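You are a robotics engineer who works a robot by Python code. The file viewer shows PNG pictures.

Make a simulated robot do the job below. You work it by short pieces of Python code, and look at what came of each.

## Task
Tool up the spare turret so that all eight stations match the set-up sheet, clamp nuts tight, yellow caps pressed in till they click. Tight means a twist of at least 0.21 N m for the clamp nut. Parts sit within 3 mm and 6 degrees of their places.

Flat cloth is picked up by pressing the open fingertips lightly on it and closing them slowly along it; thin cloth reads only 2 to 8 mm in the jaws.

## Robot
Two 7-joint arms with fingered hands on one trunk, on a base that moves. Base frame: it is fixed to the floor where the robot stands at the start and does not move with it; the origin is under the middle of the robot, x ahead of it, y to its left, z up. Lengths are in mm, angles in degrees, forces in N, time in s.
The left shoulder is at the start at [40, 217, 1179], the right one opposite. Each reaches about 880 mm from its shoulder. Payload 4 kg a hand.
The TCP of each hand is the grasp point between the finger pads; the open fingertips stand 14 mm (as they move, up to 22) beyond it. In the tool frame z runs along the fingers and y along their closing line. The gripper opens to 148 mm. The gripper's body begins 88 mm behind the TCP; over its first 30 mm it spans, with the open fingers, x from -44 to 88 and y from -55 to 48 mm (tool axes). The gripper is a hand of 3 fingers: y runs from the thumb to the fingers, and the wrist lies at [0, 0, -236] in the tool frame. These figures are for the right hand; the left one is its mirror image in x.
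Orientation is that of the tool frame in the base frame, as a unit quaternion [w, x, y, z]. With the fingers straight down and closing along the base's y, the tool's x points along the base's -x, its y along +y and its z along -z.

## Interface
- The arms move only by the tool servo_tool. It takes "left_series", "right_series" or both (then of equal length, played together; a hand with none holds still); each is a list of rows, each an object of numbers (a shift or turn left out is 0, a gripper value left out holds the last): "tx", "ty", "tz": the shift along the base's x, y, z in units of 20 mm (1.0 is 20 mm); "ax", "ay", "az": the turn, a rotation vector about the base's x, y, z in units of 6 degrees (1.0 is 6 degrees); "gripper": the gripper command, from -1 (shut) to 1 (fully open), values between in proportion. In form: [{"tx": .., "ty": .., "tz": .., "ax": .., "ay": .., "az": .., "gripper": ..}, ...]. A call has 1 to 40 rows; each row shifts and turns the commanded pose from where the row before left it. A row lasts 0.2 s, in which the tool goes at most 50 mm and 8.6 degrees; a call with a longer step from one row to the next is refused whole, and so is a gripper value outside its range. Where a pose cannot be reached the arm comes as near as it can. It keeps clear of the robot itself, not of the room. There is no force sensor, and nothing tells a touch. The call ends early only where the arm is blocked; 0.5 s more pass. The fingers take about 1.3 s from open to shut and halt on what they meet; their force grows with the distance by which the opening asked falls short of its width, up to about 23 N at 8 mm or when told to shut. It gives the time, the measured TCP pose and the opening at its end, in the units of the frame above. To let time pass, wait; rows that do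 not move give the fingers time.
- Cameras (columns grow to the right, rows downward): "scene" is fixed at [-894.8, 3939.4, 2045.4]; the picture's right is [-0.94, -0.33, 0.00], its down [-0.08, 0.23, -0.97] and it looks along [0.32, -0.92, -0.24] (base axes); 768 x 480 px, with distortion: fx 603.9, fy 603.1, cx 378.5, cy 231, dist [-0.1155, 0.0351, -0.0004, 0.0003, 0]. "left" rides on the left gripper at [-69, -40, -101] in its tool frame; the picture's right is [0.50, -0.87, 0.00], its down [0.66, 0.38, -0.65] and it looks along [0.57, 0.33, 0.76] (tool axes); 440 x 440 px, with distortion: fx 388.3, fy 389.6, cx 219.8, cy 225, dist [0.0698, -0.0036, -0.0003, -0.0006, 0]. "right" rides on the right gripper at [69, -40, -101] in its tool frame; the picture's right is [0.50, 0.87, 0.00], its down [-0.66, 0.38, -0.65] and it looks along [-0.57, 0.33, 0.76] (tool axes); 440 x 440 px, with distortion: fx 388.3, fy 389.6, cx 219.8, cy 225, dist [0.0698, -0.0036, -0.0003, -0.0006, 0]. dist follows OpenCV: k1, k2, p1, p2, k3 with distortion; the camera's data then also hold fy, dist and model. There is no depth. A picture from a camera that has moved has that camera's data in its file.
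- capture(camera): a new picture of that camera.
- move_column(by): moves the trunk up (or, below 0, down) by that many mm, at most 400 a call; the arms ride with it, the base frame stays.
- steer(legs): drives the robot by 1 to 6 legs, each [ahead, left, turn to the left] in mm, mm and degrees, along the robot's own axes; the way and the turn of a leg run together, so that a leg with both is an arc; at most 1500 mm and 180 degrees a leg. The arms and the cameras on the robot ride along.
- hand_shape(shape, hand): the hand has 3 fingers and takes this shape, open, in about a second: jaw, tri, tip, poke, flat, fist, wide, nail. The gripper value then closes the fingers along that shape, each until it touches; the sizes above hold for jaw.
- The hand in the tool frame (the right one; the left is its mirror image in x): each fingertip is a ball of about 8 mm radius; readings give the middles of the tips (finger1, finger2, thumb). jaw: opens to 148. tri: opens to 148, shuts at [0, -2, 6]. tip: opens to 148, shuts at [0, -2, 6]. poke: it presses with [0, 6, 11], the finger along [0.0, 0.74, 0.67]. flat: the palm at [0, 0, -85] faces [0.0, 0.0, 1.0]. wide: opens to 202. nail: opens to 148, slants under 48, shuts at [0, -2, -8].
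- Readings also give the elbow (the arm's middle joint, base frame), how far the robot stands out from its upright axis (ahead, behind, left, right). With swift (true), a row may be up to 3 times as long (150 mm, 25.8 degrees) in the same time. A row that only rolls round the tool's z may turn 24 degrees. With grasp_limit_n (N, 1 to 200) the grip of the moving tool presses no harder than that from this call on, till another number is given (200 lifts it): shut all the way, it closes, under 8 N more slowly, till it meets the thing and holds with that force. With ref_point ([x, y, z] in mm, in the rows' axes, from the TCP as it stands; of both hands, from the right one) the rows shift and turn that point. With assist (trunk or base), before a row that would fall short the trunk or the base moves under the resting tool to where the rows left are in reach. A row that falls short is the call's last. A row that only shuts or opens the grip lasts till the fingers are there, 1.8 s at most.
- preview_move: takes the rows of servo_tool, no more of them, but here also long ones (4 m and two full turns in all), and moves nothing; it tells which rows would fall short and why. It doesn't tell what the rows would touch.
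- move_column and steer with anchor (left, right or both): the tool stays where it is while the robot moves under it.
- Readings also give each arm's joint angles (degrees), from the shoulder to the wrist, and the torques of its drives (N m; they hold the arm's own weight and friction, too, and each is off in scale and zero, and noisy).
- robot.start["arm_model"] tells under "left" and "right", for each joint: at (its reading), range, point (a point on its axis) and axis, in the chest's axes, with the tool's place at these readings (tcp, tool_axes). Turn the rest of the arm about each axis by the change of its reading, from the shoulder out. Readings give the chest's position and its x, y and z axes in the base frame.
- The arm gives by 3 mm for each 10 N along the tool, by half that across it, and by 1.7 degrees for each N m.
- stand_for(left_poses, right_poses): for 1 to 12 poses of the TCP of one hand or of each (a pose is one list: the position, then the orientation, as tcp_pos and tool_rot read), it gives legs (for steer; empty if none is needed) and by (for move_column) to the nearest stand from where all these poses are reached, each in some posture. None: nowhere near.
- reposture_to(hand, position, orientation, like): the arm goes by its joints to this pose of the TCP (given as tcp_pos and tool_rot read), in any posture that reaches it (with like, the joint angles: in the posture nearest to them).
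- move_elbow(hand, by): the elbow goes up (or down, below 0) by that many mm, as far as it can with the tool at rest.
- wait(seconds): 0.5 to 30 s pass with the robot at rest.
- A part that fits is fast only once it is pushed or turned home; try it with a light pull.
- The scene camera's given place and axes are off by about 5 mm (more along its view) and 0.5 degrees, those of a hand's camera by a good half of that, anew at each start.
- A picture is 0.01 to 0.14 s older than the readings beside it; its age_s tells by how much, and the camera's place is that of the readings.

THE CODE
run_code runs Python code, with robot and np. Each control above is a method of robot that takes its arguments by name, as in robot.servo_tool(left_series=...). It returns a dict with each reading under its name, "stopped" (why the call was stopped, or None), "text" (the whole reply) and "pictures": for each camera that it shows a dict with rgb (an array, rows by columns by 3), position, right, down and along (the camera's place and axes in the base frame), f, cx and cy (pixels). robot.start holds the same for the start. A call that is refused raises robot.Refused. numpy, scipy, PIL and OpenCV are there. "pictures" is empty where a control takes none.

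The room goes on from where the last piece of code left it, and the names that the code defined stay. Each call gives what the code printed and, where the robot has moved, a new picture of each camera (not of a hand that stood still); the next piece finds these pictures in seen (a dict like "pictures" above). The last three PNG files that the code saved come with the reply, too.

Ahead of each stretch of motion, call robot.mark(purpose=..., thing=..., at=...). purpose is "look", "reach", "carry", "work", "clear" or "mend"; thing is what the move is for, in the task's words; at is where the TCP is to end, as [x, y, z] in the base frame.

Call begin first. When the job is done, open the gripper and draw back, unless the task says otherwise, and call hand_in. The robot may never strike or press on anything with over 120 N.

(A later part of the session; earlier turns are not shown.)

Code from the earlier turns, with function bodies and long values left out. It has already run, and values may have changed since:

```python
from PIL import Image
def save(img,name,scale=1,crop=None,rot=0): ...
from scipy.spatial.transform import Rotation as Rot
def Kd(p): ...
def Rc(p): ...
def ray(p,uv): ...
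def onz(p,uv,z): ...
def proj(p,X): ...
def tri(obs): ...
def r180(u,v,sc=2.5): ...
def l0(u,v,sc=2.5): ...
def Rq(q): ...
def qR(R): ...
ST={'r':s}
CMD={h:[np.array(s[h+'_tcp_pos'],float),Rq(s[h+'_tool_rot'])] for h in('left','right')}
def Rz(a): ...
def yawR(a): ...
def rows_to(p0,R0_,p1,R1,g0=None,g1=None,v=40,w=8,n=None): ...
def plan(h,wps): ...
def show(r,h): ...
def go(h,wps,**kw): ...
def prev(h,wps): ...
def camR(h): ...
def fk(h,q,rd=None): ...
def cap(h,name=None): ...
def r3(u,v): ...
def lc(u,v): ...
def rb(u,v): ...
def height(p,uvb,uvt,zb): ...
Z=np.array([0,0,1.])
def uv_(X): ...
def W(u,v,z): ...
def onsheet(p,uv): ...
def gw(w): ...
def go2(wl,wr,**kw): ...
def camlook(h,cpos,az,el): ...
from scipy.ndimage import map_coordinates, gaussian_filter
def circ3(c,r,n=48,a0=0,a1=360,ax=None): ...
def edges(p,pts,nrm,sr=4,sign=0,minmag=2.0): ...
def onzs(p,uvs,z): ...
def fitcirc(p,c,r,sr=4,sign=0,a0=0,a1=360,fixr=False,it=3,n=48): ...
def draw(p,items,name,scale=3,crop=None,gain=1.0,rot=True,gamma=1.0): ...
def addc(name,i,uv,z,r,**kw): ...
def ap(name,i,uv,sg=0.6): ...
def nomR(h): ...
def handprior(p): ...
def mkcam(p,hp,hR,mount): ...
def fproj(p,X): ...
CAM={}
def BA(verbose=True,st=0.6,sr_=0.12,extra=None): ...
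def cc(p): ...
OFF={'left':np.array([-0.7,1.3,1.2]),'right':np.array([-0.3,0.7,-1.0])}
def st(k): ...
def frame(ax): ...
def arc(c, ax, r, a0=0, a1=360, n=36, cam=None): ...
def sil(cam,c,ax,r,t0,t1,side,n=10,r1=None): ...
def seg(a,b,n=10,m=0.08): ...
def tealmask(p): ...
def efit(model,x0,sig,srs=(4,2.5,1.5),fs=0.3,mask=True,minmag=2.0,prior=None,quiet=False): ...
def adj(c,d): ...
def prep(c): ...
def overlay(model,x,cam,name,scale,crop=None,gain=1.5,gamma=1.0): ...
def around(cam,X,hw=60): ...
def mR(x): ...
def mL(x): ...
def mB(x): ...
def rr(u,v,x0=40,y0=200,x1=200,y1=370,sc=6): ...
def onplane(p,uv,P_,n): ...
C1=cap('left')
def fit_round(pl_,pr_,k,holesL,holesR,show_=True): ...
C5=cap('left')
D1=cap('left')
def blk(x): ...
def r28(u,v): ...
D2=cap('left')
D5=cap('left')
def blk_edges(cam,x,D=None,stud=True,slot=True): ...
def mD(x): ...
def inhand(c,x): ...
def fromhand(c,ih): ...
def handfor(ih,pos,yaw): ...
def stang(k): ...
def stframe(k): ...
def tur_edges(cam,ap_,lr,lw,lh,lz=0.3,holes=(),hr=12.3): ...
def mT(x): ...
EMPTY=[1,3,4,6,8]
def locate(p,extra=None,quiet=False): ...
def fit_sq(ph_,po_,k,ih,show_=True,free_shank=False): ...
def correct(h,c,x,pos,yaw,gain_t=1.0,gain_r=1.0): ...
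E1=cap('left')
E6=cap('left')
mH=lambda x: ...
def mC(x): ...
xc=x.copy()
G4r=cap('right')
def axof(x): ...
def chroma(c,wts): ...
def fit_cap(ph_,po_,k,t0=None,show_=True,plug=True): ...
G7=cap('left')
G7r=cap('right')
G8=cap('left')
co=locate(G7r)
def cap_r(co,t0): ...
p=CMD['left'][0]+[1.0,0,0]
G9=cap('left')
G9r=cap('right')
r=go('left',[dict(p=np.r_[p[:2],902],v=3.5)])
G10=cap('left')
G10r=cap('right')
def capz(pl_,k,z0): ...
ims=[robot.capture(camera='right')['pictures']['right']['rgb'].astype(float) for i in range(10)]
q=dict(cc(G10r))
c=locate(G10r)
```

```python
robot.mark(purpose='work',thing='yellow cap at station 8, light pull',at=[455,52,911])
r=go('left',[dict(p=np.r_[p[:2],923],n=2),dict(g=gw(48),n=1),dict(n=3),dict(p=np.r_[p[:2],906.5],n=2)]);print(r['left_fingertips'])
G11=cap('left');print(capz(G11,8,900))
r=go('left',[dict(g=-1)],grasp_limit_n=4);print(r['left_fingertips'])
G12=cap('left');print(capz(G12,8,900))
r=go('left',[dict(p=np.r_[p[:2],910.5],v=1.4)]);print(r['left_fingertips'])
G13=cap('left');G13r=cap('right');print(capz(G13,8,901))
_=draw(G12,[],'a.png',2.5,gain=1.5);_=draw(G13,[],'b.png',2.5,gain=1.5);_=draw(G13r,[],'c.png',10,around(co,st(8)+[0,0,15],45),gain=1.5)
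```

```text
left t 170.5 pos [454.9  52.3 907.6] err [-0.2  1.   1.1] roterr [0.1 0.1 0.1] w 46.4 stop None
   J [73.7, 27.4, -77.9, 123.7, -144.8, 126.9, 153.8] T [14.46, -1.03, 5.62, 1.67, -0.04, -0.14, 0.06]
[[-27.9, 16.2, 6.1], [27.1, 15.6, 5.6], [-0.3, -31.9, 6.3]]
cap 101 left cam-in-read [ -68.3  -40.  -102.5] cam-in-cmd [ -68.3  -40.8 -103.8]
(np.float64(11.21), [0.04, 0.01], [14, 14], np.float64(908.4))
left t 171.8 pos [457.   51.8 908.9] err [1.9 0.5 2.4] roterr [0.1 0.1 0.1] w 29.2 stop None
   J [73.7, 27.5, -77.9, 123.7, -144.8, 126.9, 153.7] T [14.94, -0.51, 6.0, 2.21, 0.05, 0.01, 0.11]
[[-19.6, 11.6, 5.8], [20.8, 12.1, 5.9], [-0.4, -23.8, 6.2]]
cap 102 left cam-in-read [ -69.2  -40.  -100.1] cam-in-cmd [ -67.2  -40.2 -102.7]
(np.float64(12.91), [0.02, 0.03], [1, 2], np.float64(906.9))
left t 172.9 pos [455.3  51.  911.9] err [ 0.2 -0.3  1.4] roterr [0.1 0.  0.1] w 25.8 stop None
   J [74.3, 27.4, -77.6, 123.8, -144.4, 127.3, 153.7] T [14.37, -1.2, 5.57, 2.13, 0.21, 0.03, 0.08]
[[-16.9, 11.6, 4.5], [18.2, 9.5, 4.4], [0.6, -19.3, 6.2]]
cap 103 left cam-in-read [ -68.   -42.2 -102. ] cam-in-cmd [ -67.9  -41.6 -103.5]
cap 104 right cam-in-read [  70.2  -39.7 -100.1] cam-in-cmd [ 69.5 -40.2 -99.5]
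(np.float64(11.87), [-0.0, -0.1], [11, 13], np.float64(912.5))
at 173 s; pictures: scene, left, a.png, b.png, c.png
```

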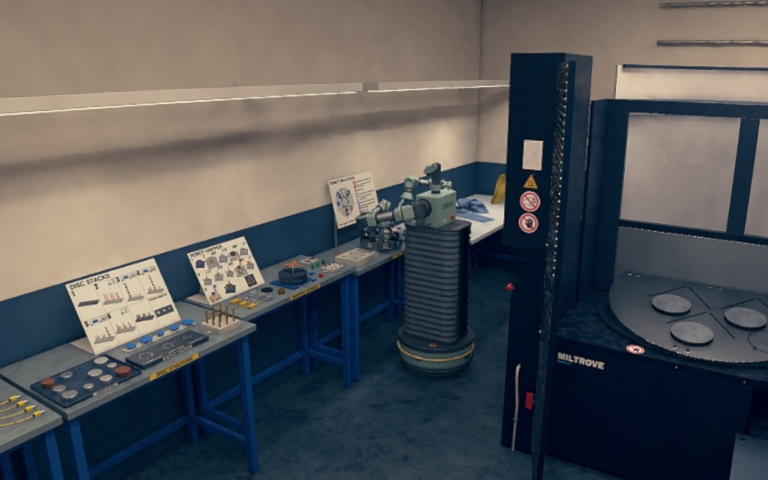

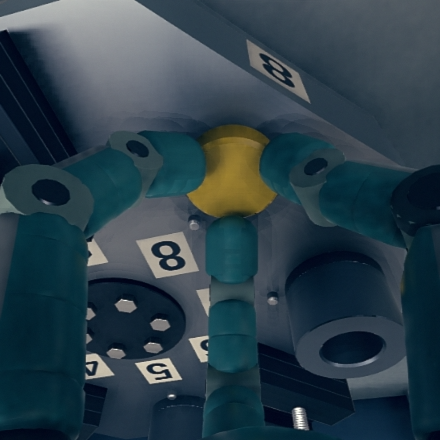

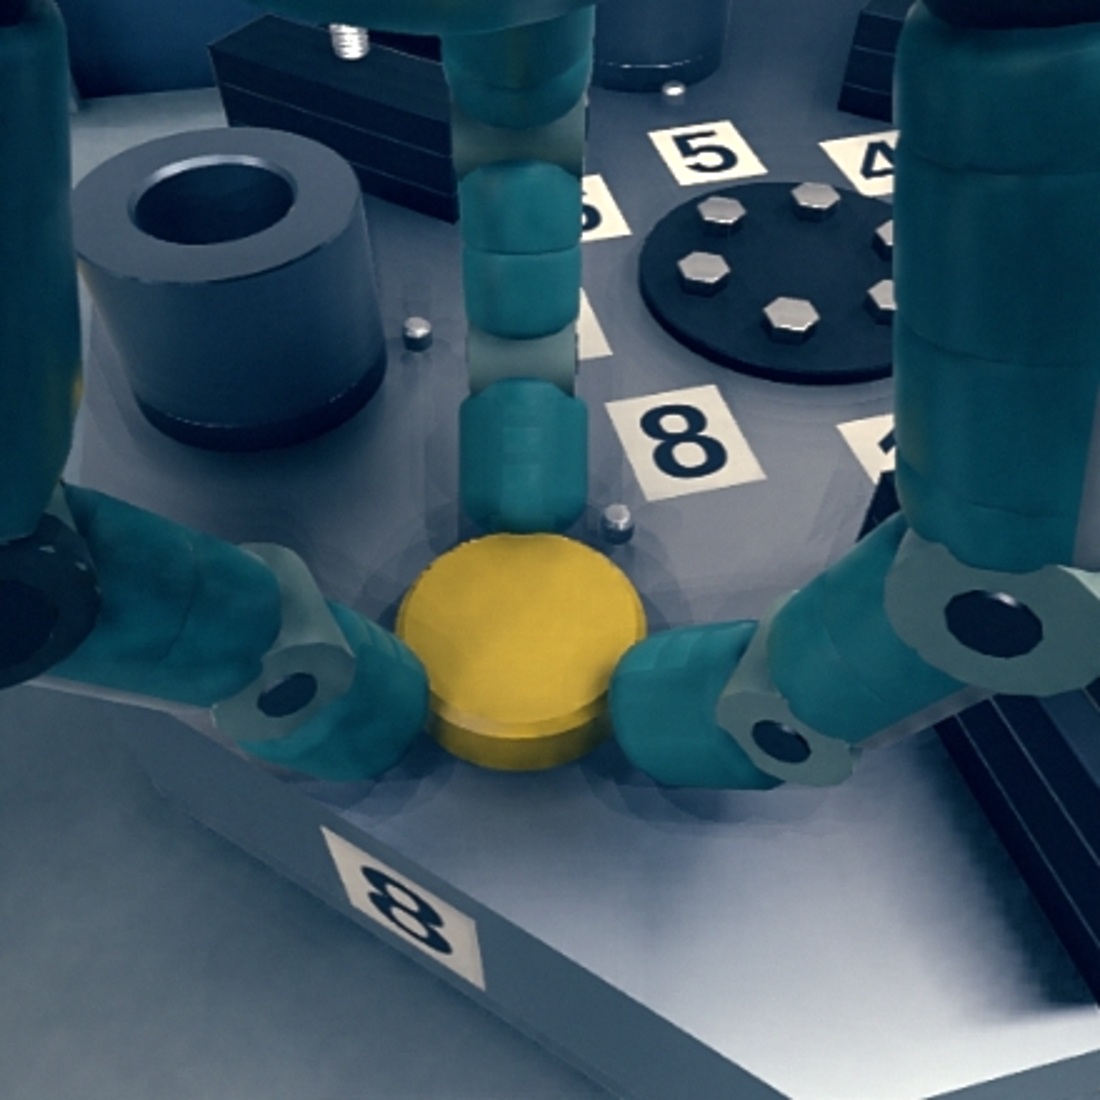

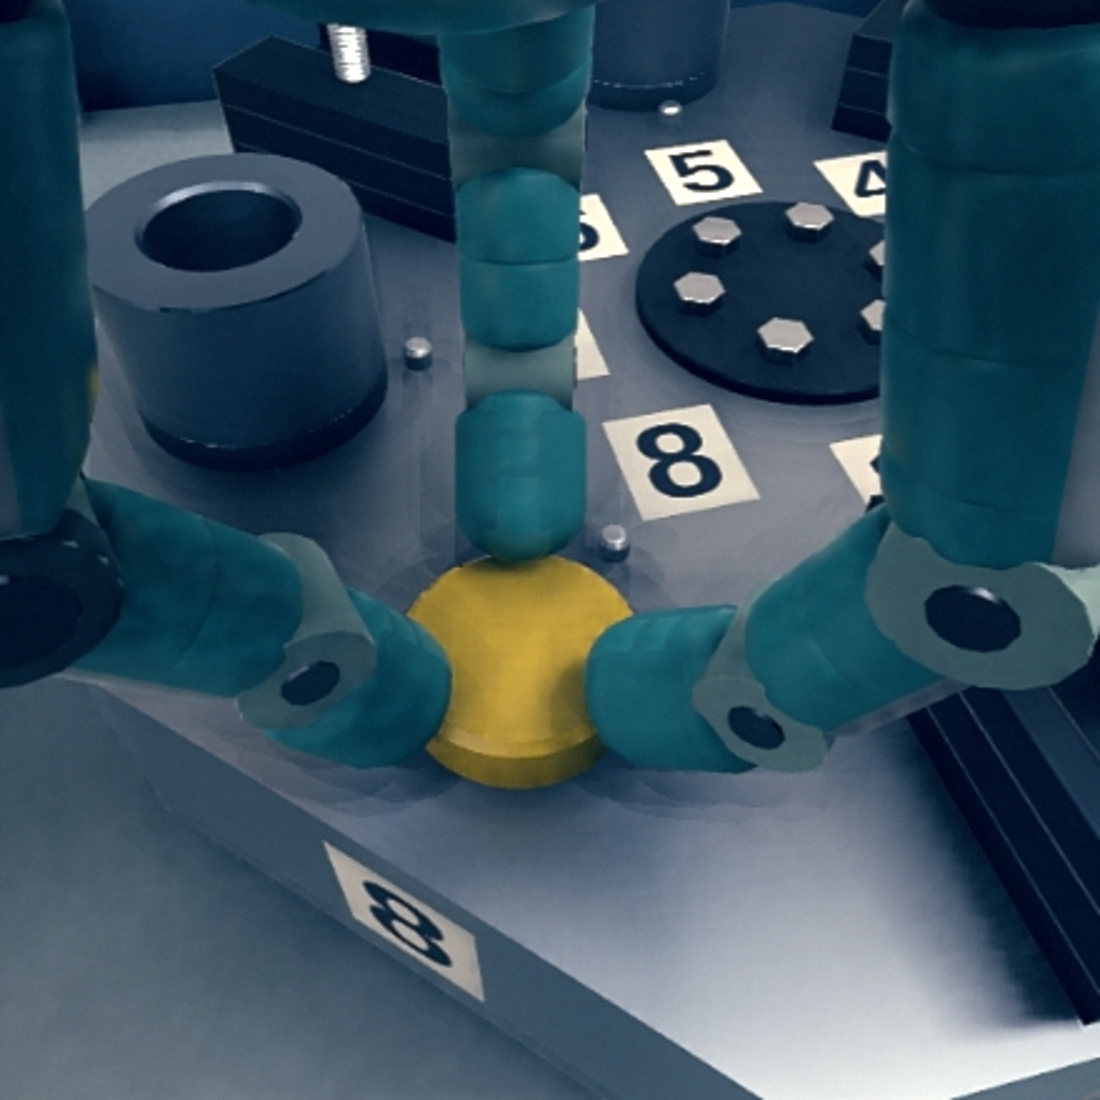

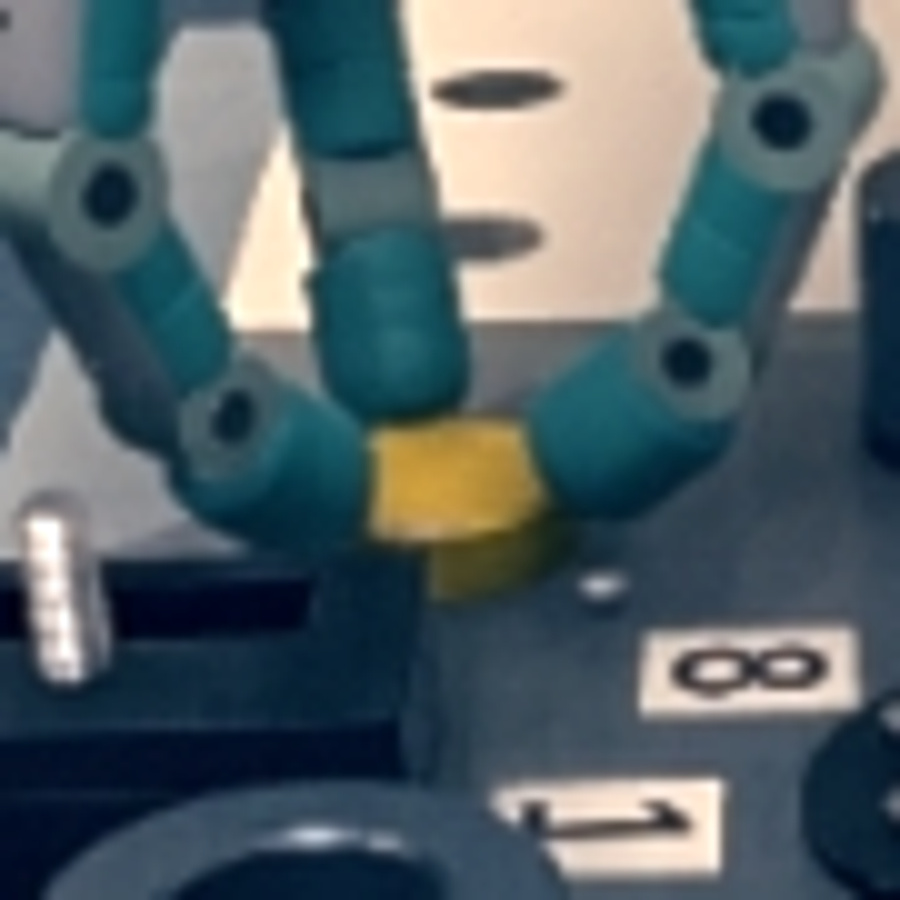

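```python
def box_edges(cam,B,Rb,lo,hi,key=None,skip=()):
    e=Rb.inv().apply(cam['position']-B([0,0,0]));x0,y0,z0=lo;x1,y1,z1=hi
    vis={'x0':e[0]<x0,'x1':e[0]>x1,'y0':e[1]<y0,'y1':e[1]>y1}
    if key is not None: vis=LOCK.setdefault((id(cam['rgb']),key),vis)
    ends={'x0':([x0,y0],[x0,y1]),'x1':([x1,y0],[x1,y1]),'y0':([x0,y0],[x1,y0]),'y1':([x0,y1],[x1,y1])};out=[]
    for k,(a,b) in ends.items():
        n=6 if k[0]=='x' else 14
        if k+'t' not in skip: out.append((cam,B(seg(a+[z1],b+[z1],n,.12))))
        if vis[k] and k+'b' not in skip: out.append((cam,B(seg(a+[z0],b+[z0],n,.12))))
    for kx,xx in(('x0',x0),('x1',x1)):
        for ky,yy in(('y0',y0),('y1',y1)):
            if vis[kx]!=vis[ky]: out.append((cam,B(seg([xx,yy,z1],[xx,yy,z0],5,.2))))
    return out
LOCK={}
for nm,o in [('rear l',[(cc(C1),r180(326,350,2)),(CAM[7],r180(187,673)),(cc(C5),r180(519,284,2))]),('rear r',[(cc(C1),r180(361,361,2)),(CAM[7],r180(224,686)),(cc(C5),r180(554,293,2))]),('front l',[(cc(C1),r180(229,469,2)),(CAM[7],r180(45,841)),(cc(C5),r180(456,388,2))]),('front r',[(cc(C1),r180(266,482,2)),(CAM[7],r180(86,862)),(cc(C5),r180(493,397,2))]),('tip',[(cc(C1),r180(194,503,2)),(cc(C5),r180(435,414,2)),(cc(E1),r180(83,438))])]:
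    X,e=tri(o);print(nm,X,e)
cams=[prep(cc(p_)) for p_ in (C1,C5,E1,D5)]+[prep(CAM[7]),prep(CAM[8]),prep(CAM[2])]
def mTl(x):
    xb=np.r_[x[:4],0,0];B=blk(xb);out=[]
    for j,c0 in enumerate(cams):
        c=adj(c0,np.r_[x[7+3*j:10+3*j],0,0,0]);out+=box_edges(c,B,Rz(x[3]),[0,-x[5]/2,-x[6]],[x[4],x[5]/2,0],key='red',skip=('x1b',))
    return out
x,sd=efit(mTl,np.r_[735,238,834,113,62,15.5,15.5,np.zeros(21)],[5,5,4,3,3,2,2]+[.7]*21,srs=(7,4,2,1.5),quiet=True);print(x[:7].round(2).tolist(),sd[:7].round(2).tolist())
ims=[overlay(mTl,x,cams[j],None,5,around(cams[j],blk(np.r_[x[:4],0,0])([36,0,-6]),60)) for j in (0,1,2,4)]
Image.fromarray(np.vstack([np.hstack(ims[:2]),np.hstack(ims[2:])])).save('a.png')
```

```text
rear l [740.5 244.6 833.4] [0.8, 0.5, 0.3]
rear r [727.3 237.6 833.3] [0.8, 0.4, 0.6]
front l [713.8 302.5 832.2] [1.1, 0.3, 1.0]
front r [700.1 296.  833.1] [1.3, 1.0, 0.3]
tip [707.4 317.8 833.8] [1.4, 0.7, 0.9]
[732.9, 241.53, 833.93, 114.78, 63.54, 15.88, 14.61] [0.42, 0.32, 0.42, 0.11, 0.15, 0.07, 0.11]
at 173 s; pictures: a.png
```

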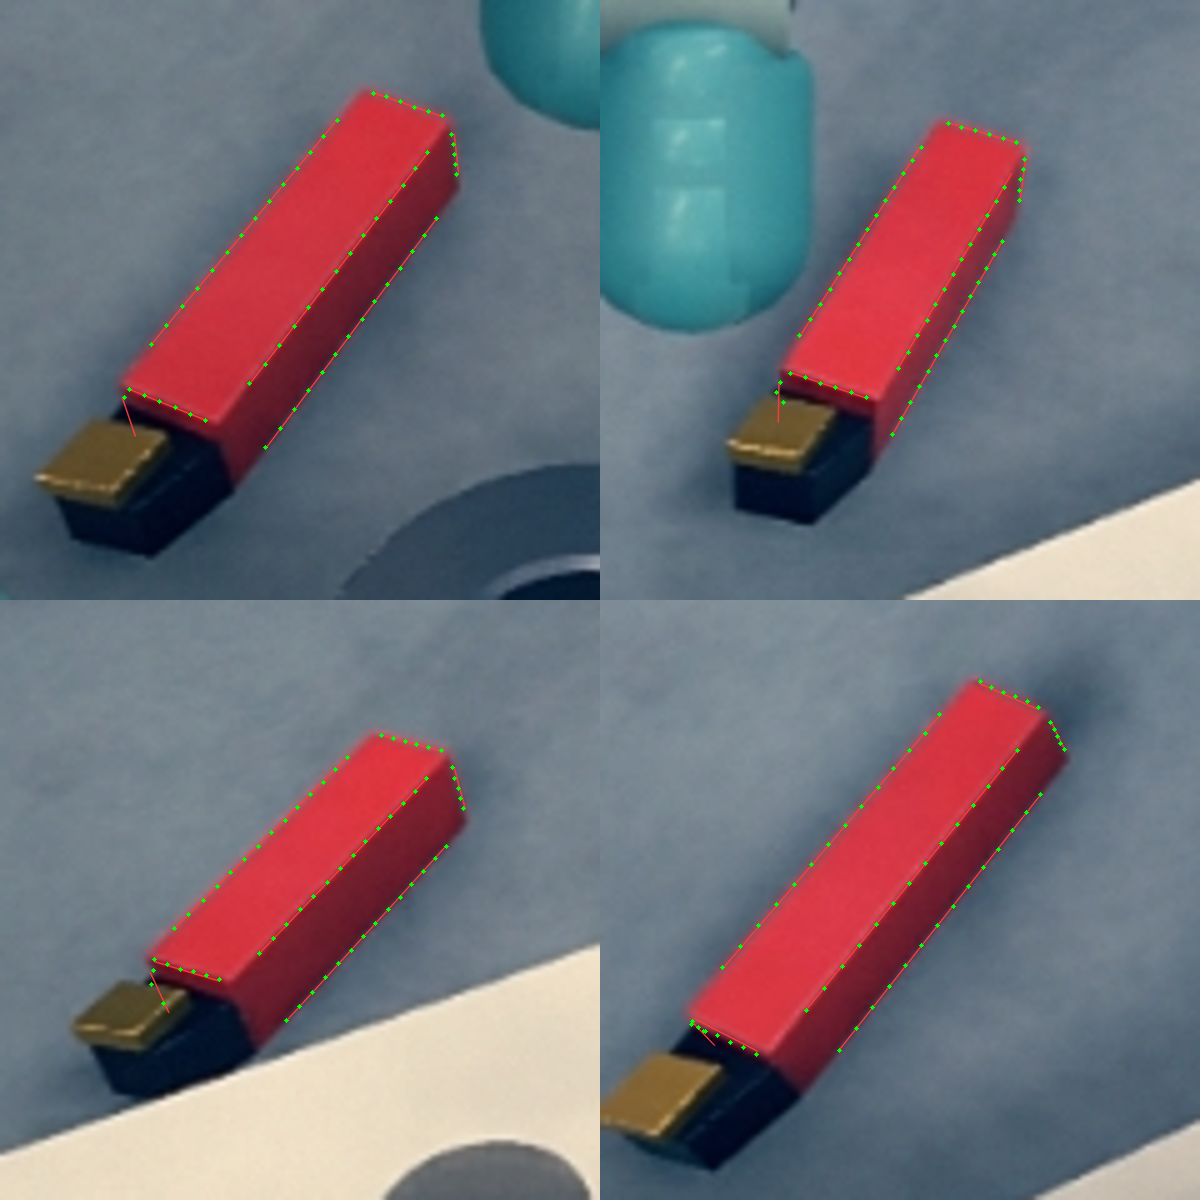

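```python
RED=np.r_[x[:2],834.4,x[3],0,0];EMPTY.remove(8)
def toolgrasp(xt,along=43,side=-7):
    return blk(xt)([along,side,0]),yawR(xt[3]+180)
gp,gR=toolgrasp(RED);print(gp,uv_(gp))
robot.mark(purpose='clear',thing='yellow cap at station 8',at=[455,52,960])
r=go('left',[dict(g=gw(50))],grasp_limit_n=10)
robot.mark(purpose='reach',thing='red tool',at=[float(gp[0]),float(gp[1]),840])
p=CMD['left'][0].copy()
w=[dict(p=p+[0,0,45],R=yawR(166),n=2),dict(p=W(520,330,960),R=yawR(40),w=8.5),dict(p=np.r_[gp[:2],915]-OFF['left'],R=yawR(-55),w=8.5),dict(p=np.r_[gp[:2],880]-OFF['left'],R=gR,n=2)]
_=prev('left',w)
if 'every row' in _['text']:
    r=go('left',w)
    H1=cap('left');H1r=cap('right')
    _=draw(H1,[],'a.png',2.5,gain=1.5)
    a_=draw(G7r,[],None,14,around(co,st(8)+[0,0,8],30),gain=1.5);b_=draw(H1r,[],None,14,around(co,st(8)+[0,0,8],30),gain=1.5)
    Image.fromarray(np.hstack([a_,b_])).save('b.png')
    for q in (G7r,H1r): print(cap_r(locate(q),st(8)))
```

```text
[721.2 283.5 834.4] [636.7 441.8 834.4]
left t 174.0 pos [456.   52.2 910.8] err [0.9 0.9 0.3] roterr [0.1 0.1 0.1] w 50.3 stop None
   J [74.1, 27.5, -77.7, 123.9, -144.4, 127.2, 153.7] T [14.22, -0.13, 6.55, 2.06, 0.0, -0.09, 0.01]
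31 every row is in reach
left fingertips at the last pose, as now bent (base frame): [[750.0, 264.0, 873.0], [727.0, 316.0, 873.0], [693.0, 269.0, 873.0]]
left t 181.3 pos [724.5 282.6 879.9] err [2.5 1.1 1.5] roterr [ 0.2  0.  -0.1] w 50.3 stop None
   J [93.9, 42.9, -112.1, 67.5, -105.1, 86.8, -144.9] T [17.75, -1.69, 6.22, -0.06, -0.05, -0.17, 0.1]
cap 105 left cam-in-read [-67.8 -40.2 -99.6] cam-in-cmd [ -68.1  -37.7 -100.9]
cap 106 right cam-in-read [  69.1  -38.5 -100.8] cam-in-cmd [  68.7  -39.5 -100. ]
locate right [-0.9, -0.69, -0.56, -0.12, 0.06, 0.05] sd [0.25, 0.2, 0.3] n 245 hand-cmd [-0.2  0.1 -1.2]
(np.float64(12.373948324807884), 22)
locate right [-0.17, 0.59, 0.22, -0.05, 0.08, -0.0] sd [0.26, 0.2, 0.29] n 252 hand-cmd [ 0.1  0.7 -1. ]
(np.float64(11.216897577847135), 22)
at 181 s; pictures: scene, left, a.png, b.png
```

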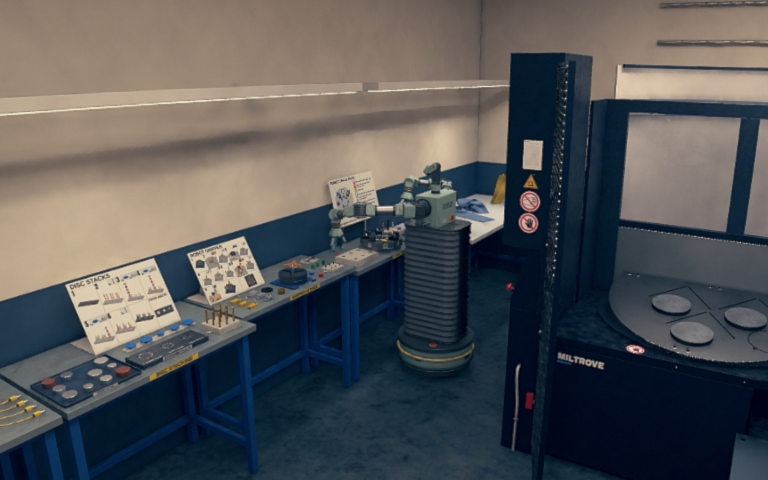

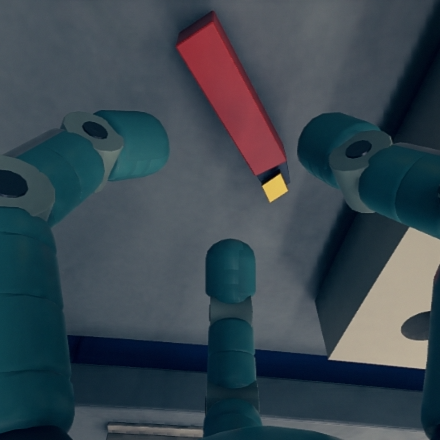

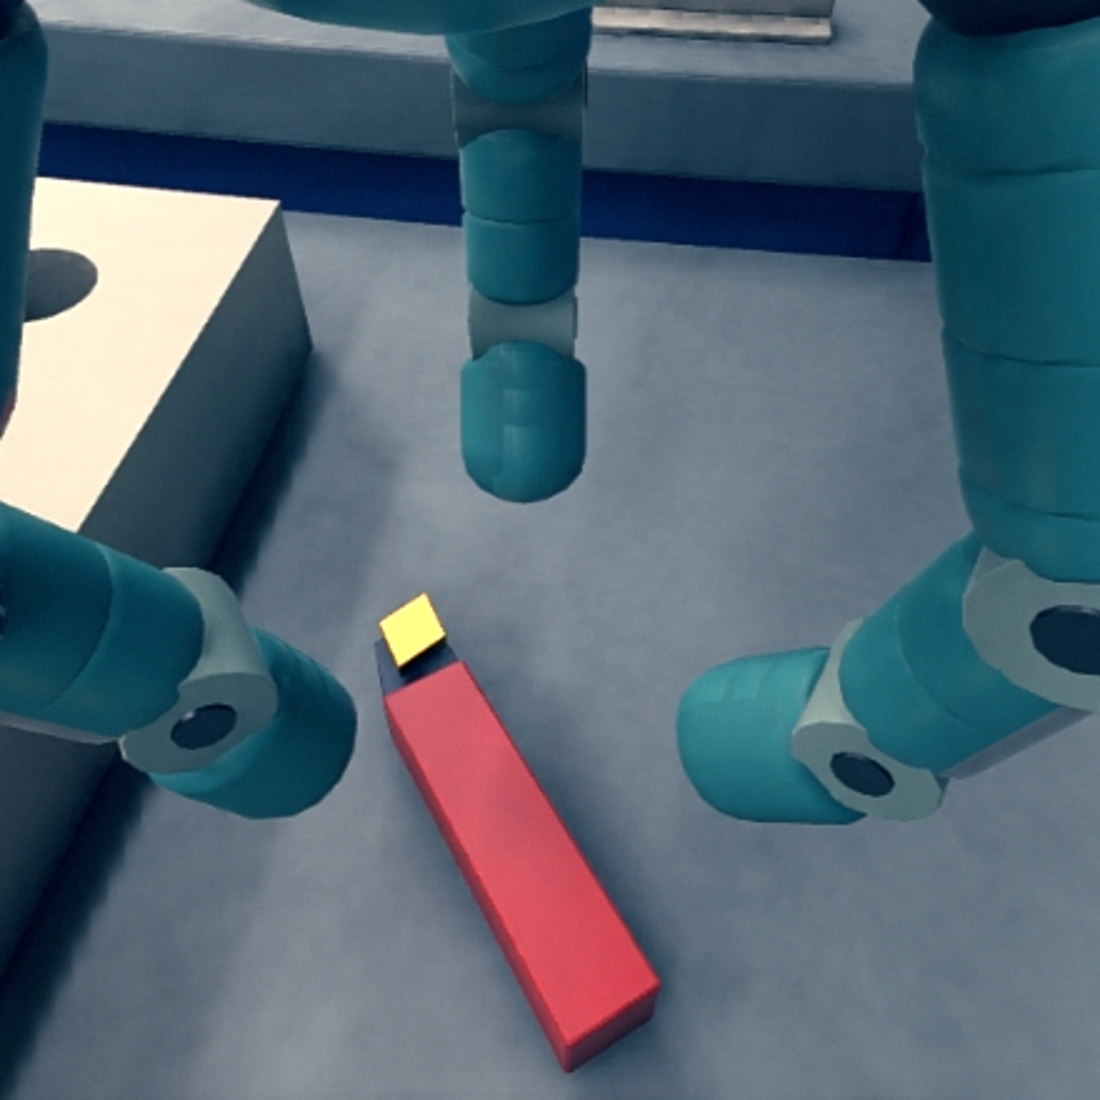

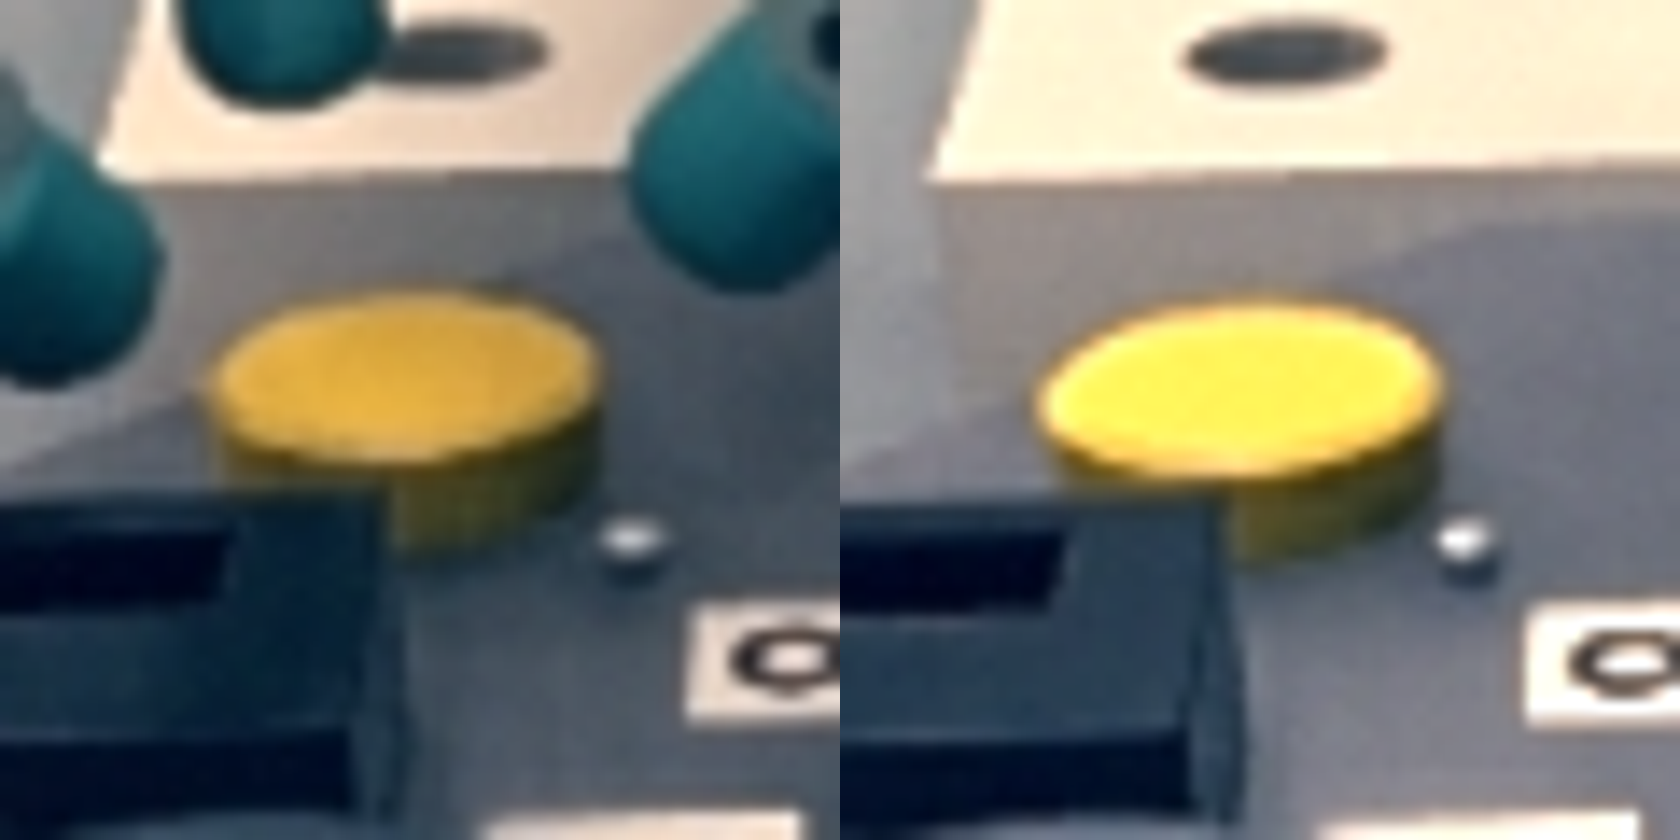

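```python
def tool_edges(c,x,key,skip=('x1b',)):
    Rb=Rot.from_rotvec([x[4],x[5],0],degrees=True)*Rz(x[3])
    return box_edges(c,blk(x),Rb,[0.2,-7.9,-15.2],[63.7,7.9,-0.4],key=key,skip=skip)
c=prep(cc(H1));m=lambda x: tool_edges(c,np.r_[x,0,0],'t')
x,sd=efit(m,RED[:4],[3,3,.7,2],srs=(7,3,1.5));xt=np.r_[x,0,0];print(x,RED)
gp,gR=toolgrasp(xt);dp=gp+[0,0,5]-c['hp'];print(dp,(gR*c['hR'].inv()).as_rotvec(degrees=True))
_=overlay(m,x,c,'a.png',2.5)
p=CMD['left'][0]+dp
r=go('left',[dict(p=p,R=(gR*c['hR'].inv())*CMD['left'][1],v=14)])
H2=cap('left')
r=go('left',[dict(g=-1)],grasp_limit_n=10);print(r['left_fingertips'])
r=robot.wait(seconds=0.8);ST['r']=r;print(r['left_fingertips'],r['left_gripper_width'])
H3=cap('left')
_=draw(H2,[],'b.png',2.5,gain=1.5);_=draw(H3,[],'c.png',2.5,gain=1.5)
```

```text
fit n/med [(6, -0.03, 0.24), (3, -1.42, 1.42), (6, 0.1, 0.1), (14, -0.54, 0.54), (14, 0.75, 0.75), (14, -0.0, 0.08), (5, -0.04, 0.08), (5, 0.02, 0.02)]
[734.5 241.6 834.5 114.9] [732.9 241.5 834.4 114.8   0.    0. ]
[ -1.6   0.5 -39.6] [-0.1  0.   0.3]
left t 182.3 pos [722.5 283.9 839.9] err [2.1 1.9 1.1] roterr [0.2 0.1 0.3] w 50.3 stop None
   J [89.3, 42.1, -111.4, 65.7, -105.1, 82.7, -143.3] T [16.64, -0.48, 5.93, 0.04, 0.0, -0.17, 0.1]
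cap 107 left cam-in-read [ -68.   -40.7 -100.4] cam-in-cmd [ -67.7  -37.7 -101.3]
left t 184.2 pos [722.5 283.9 840. ] err [2.1 1.9 1.2] roterr [0.3 0.  0. ] w 17.8 stop None
   J [89.3, 42.1, -111.4, 65.7, -105.1, 82.7, -143.2] T [17.29, -0.43, 5.77, -0.29, 0.09, 0.04, 0.02]
[[-12.2, 7.4, 5.6], [11.0, 6.6, 6.7], [0.8, -23.3, 5.9]]
[[-7.8, 6.1, 4.6], [5.9, 6.3, 3.6], [-0.6, -21.1, 6.0]] 18.5
cap 108 left cam-in-read [ -68.   -40.4 -100.5] cam-in-cmd [ -67.7  -38.  -101. ]
at 185 s; pictures: scene, left, a.png, b.png, c.png
```

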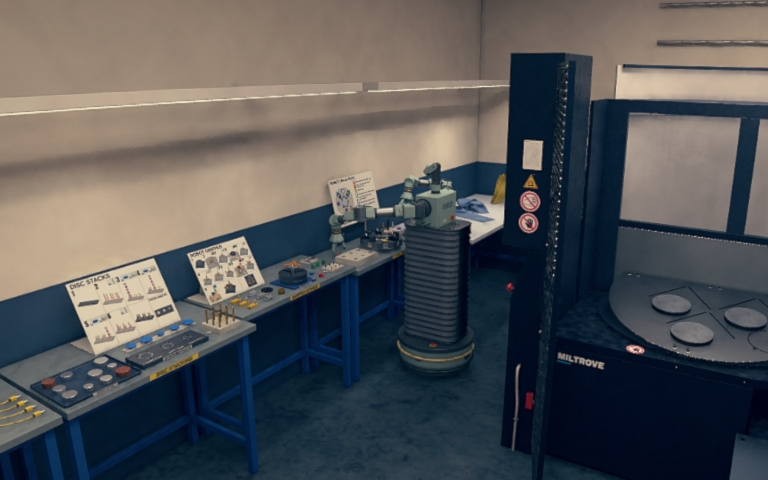

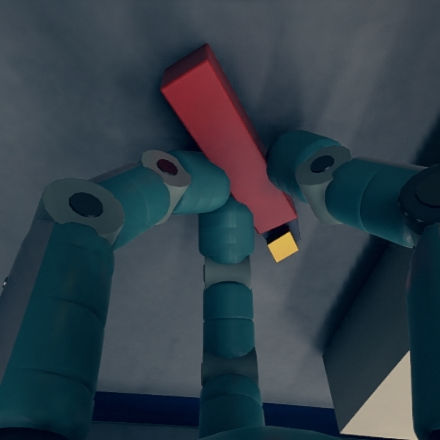

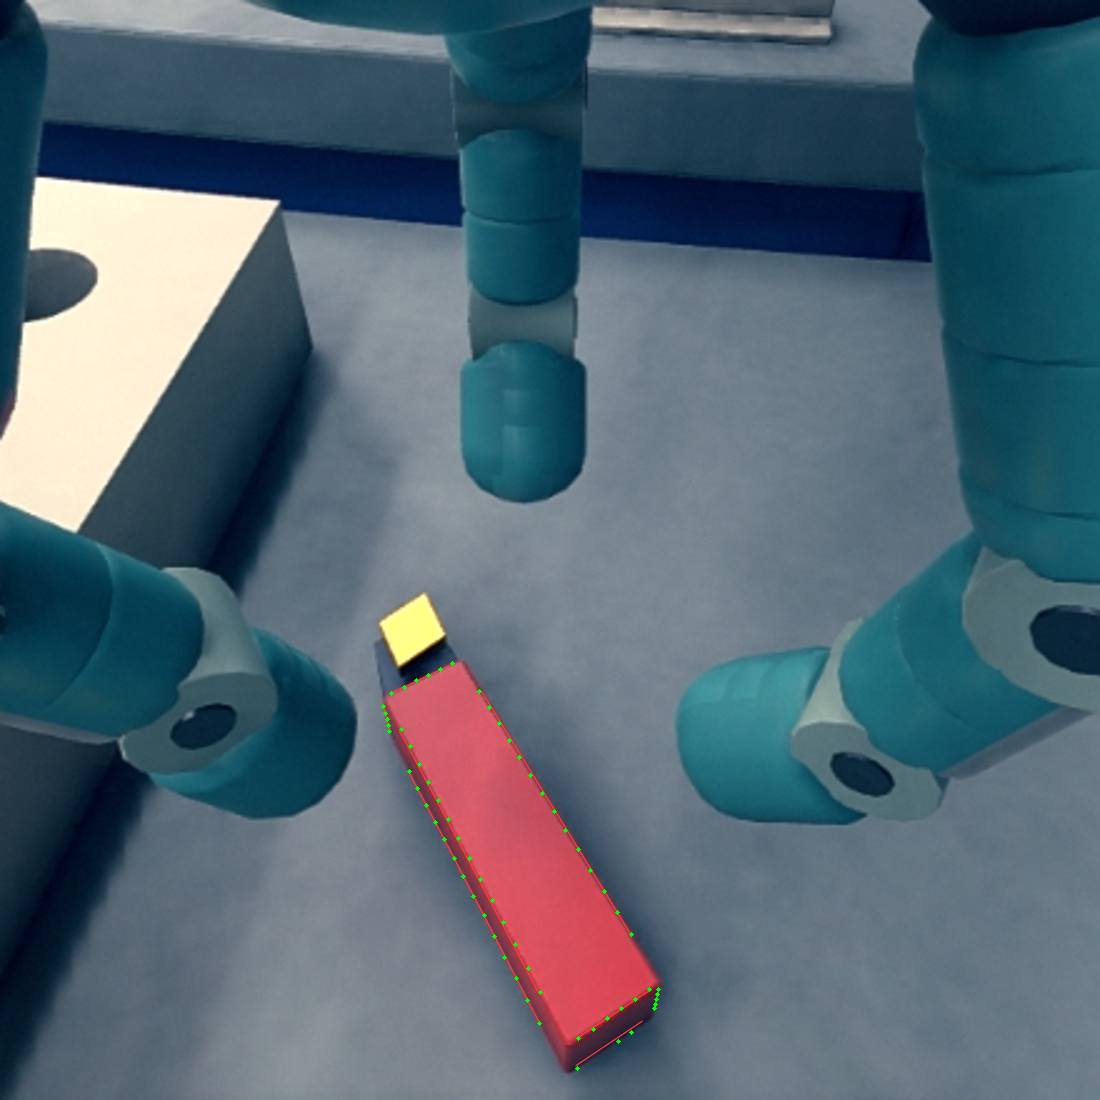

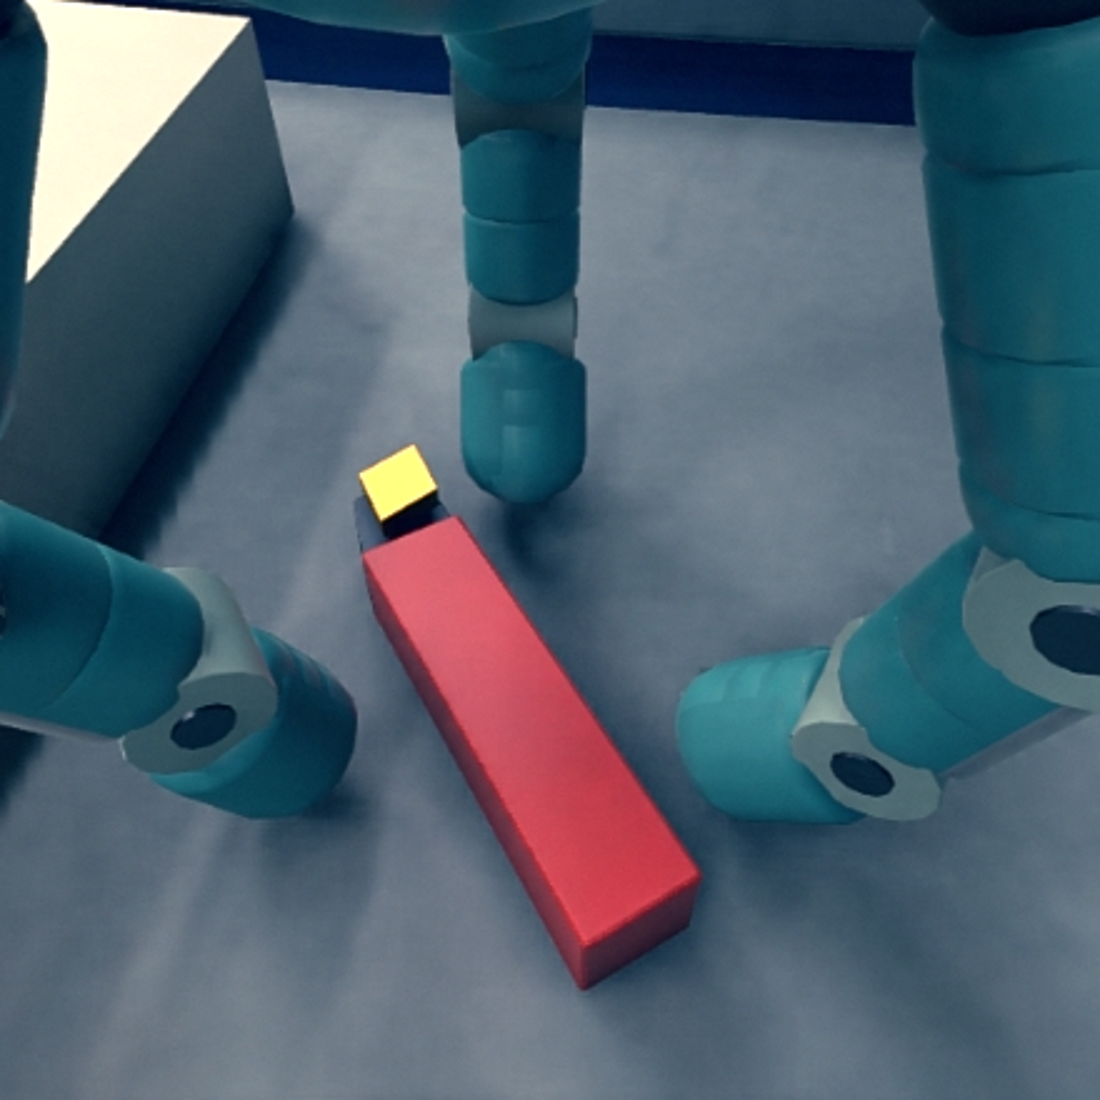

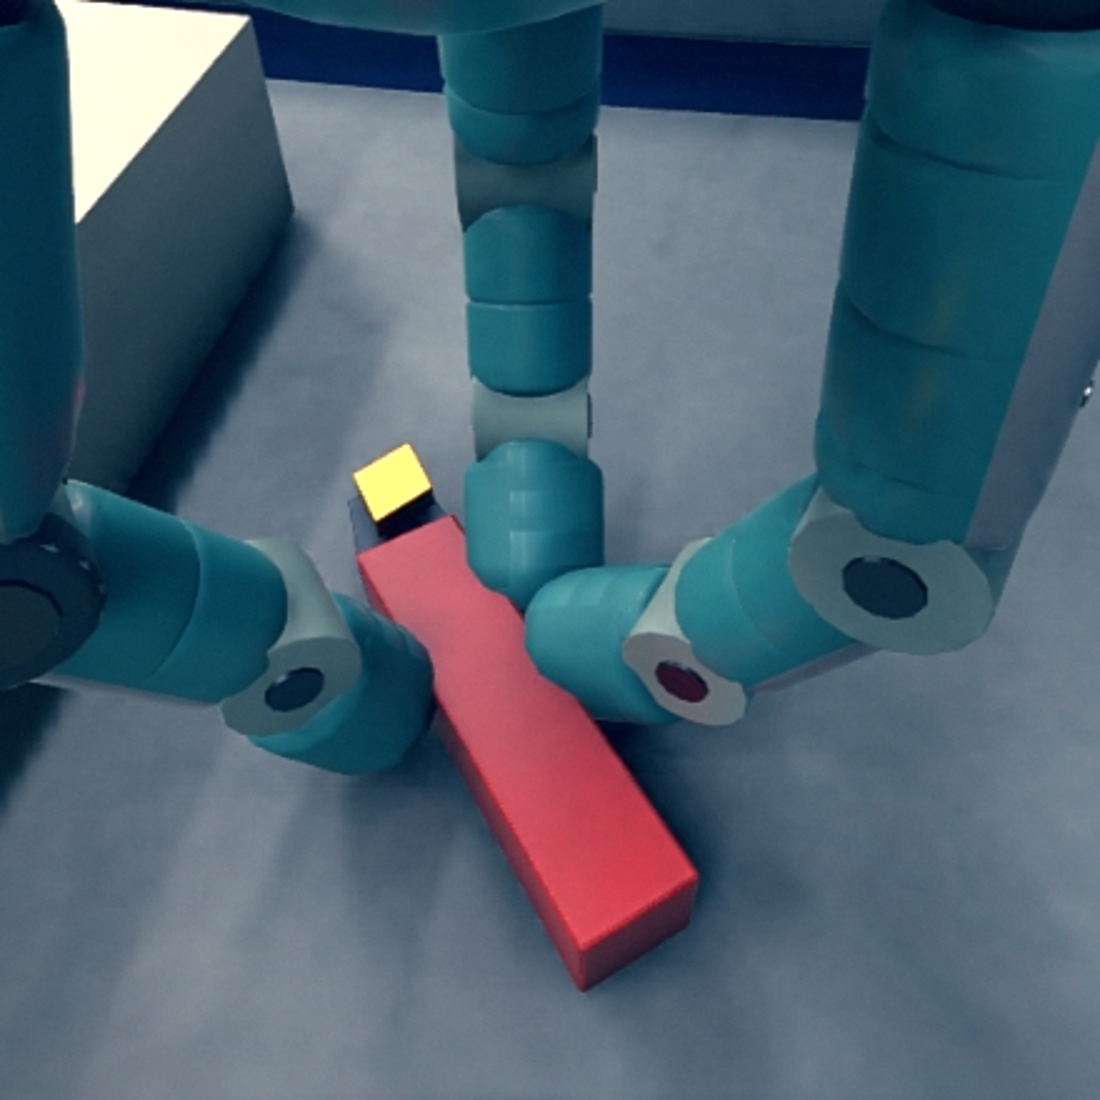

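```python
def rbox_sil(cam,x,L=64,Wd=16,Hh=16,rho=1.0,key=None,front=True):
    B=blk(x);Rb=Rot.from_rotvec([x[4],x[5],0],degrees=True)*Rz(x[3]);e=Rb.inv().apply(cam['position']-x[:3])
    lo=np.array([rho,-Wd/2+rho,-Hh+rho]);hi=np.array([L-rho,Wd/2-rho,-rho]);vis=[(e[i]<lo[i],e[i]>hi[i]) for i in range(3)]
    if key is not None: vis=LOCK.setdefault((id(cam['rgb']),key),vis)
    out=[];ctr=(lo+hi)/2
    for a in range(3):
        b,c_=[i for i in range(3) if i!=a]
        for sb in(0,1):
            for sc in(0,1):
                if vis[b][sb]==vis[c_][sc]: continue
                p0=lo.copy();p0[b]=(lo,hi)[sb][b];p0[c_]=(lo,hi)[sc][c_];p1=p0.copy();p1[a]=hi[a]
                if a!=0 and p0[0]>L/2 and (a==2 or p0[2]<-Hh/2 or not front): continue
                Pw=seg(p0,p1,20 if a==0 else 6,.04 if a==0 else .12);n_=np.cross(np.eye(3)[a],Pw-e);n_/=np.linalg.norm(n_,axis=1)[:,None]
                od=np.zeros(3);od[b]=2*sb-1;od[c_]=2*sc-1
                n_*=np.sign(n_@od)[:,None];out.append((cam,B(Pw+rho*n_)))
    return out
def colcam(c,col):
    q=dict(c);im=c['rgb'].astype(float);R_,G_,B_=im[...,0],im[...,1],im[...,2]
    ch_={'red':R_-G_,'green':G_-(R_+B_)/2,'blue':B_-R_}[col]
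    q['f32']=np.dstack([gaussian_filter(ch_,0.5)]*3);q['teal']=tealmask(c);return q
c=colcam(cc(H2),'red');m=lambda x: rbox_sil(c,np.r_[x[:4],0,0],x[4],x[5],x[6],x[7],key='t')
x,sd=efit(m,np.r_[xt[:4],64,16,16,1],[3,3,1,2,.3,.3,.3,.3],srs=(5,3,1.5));print(x.round(2).tolist(),sd.round(2).tolist(),inhand(c,np.r_[x[:4],0,0])[0])
_=overlay(m,x,c,'b.png',4,(140,20,320,280))
xt=np.r_[x[:4],0,0];IH=inhand(c,xt)
robot.mark(purpose='carry',thing='red tool to station 1',at=[390,5,928])
r=go('left',[dict(p=CMD['left'][0]+[0,0,10],v=3.5)]);print(r['left_fingertips'])
H4=cap('left')
c=colcam(cc(H4),'red');m=lambda x: rbox_sil(c,x,key='t')
x,sd=efit(m,fromhand(c,IH),[3,3,2,3,3,3],srs=(7,3,1.5));print(x.round(2).tolist(),sd.round(2).tolist(),inhand(c,x)[0]);IH=inhand(c,x)
_=overlay(m,x,c,'a.png',4,(140,20,320,280))
```

```text
fit n/med [(20, -0.01, 0.03), (20, -0.0, 0.08), (6, 0.01, 0.05), (6, 0.03, 0.12), (6, -0.01, 0.08)]
[734.21, 242.3, 834.62, 114.91, 64.02, 15.97, 15.98, 0.99] [0.07, 0.23, 0.53, 0.08, 0.26, 0.11, 0.25, 0.26] [-43.1  -6.9   4.9]
left t 186.2 pos [723.  283.1 848.7] err [ 2.6  1.1 -0.1] roterr [0.3 0.1 0. ] w 18.8 stop None
   J [90.5, 42.5, -111.6, 66.4, -105.2, 83.8, -143.4] T [18.28, -0.33, 6.42, -0.22, 0.09, -0.02, 0.03]
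[[-5.8, 6.0, 3.3], [5.9, 6.3, 3.6], [-0.6, -21.1, 6.0]]
cap 109 left cam-in-read [ -66.3  -39.5 -101.9] cam-in-cmd [ -67.1  -36.8 -101.4]
  fit n/med [(10, -0.01, 0.06), (14, 0.01, 0.06), (6, -0.04, 0.09), (6, 0.03, 0.11), (6, -0.05, 0.11)]
[734.05, 241.77, 844.43, 115.03, 2.11, -2.75] [0.2, 0.13, 0.69, 0.2, 0.45, 0.64] [-43.4  -7.7   4.5]
at 186 s; pictures: scene, left, b.png, a.png
```

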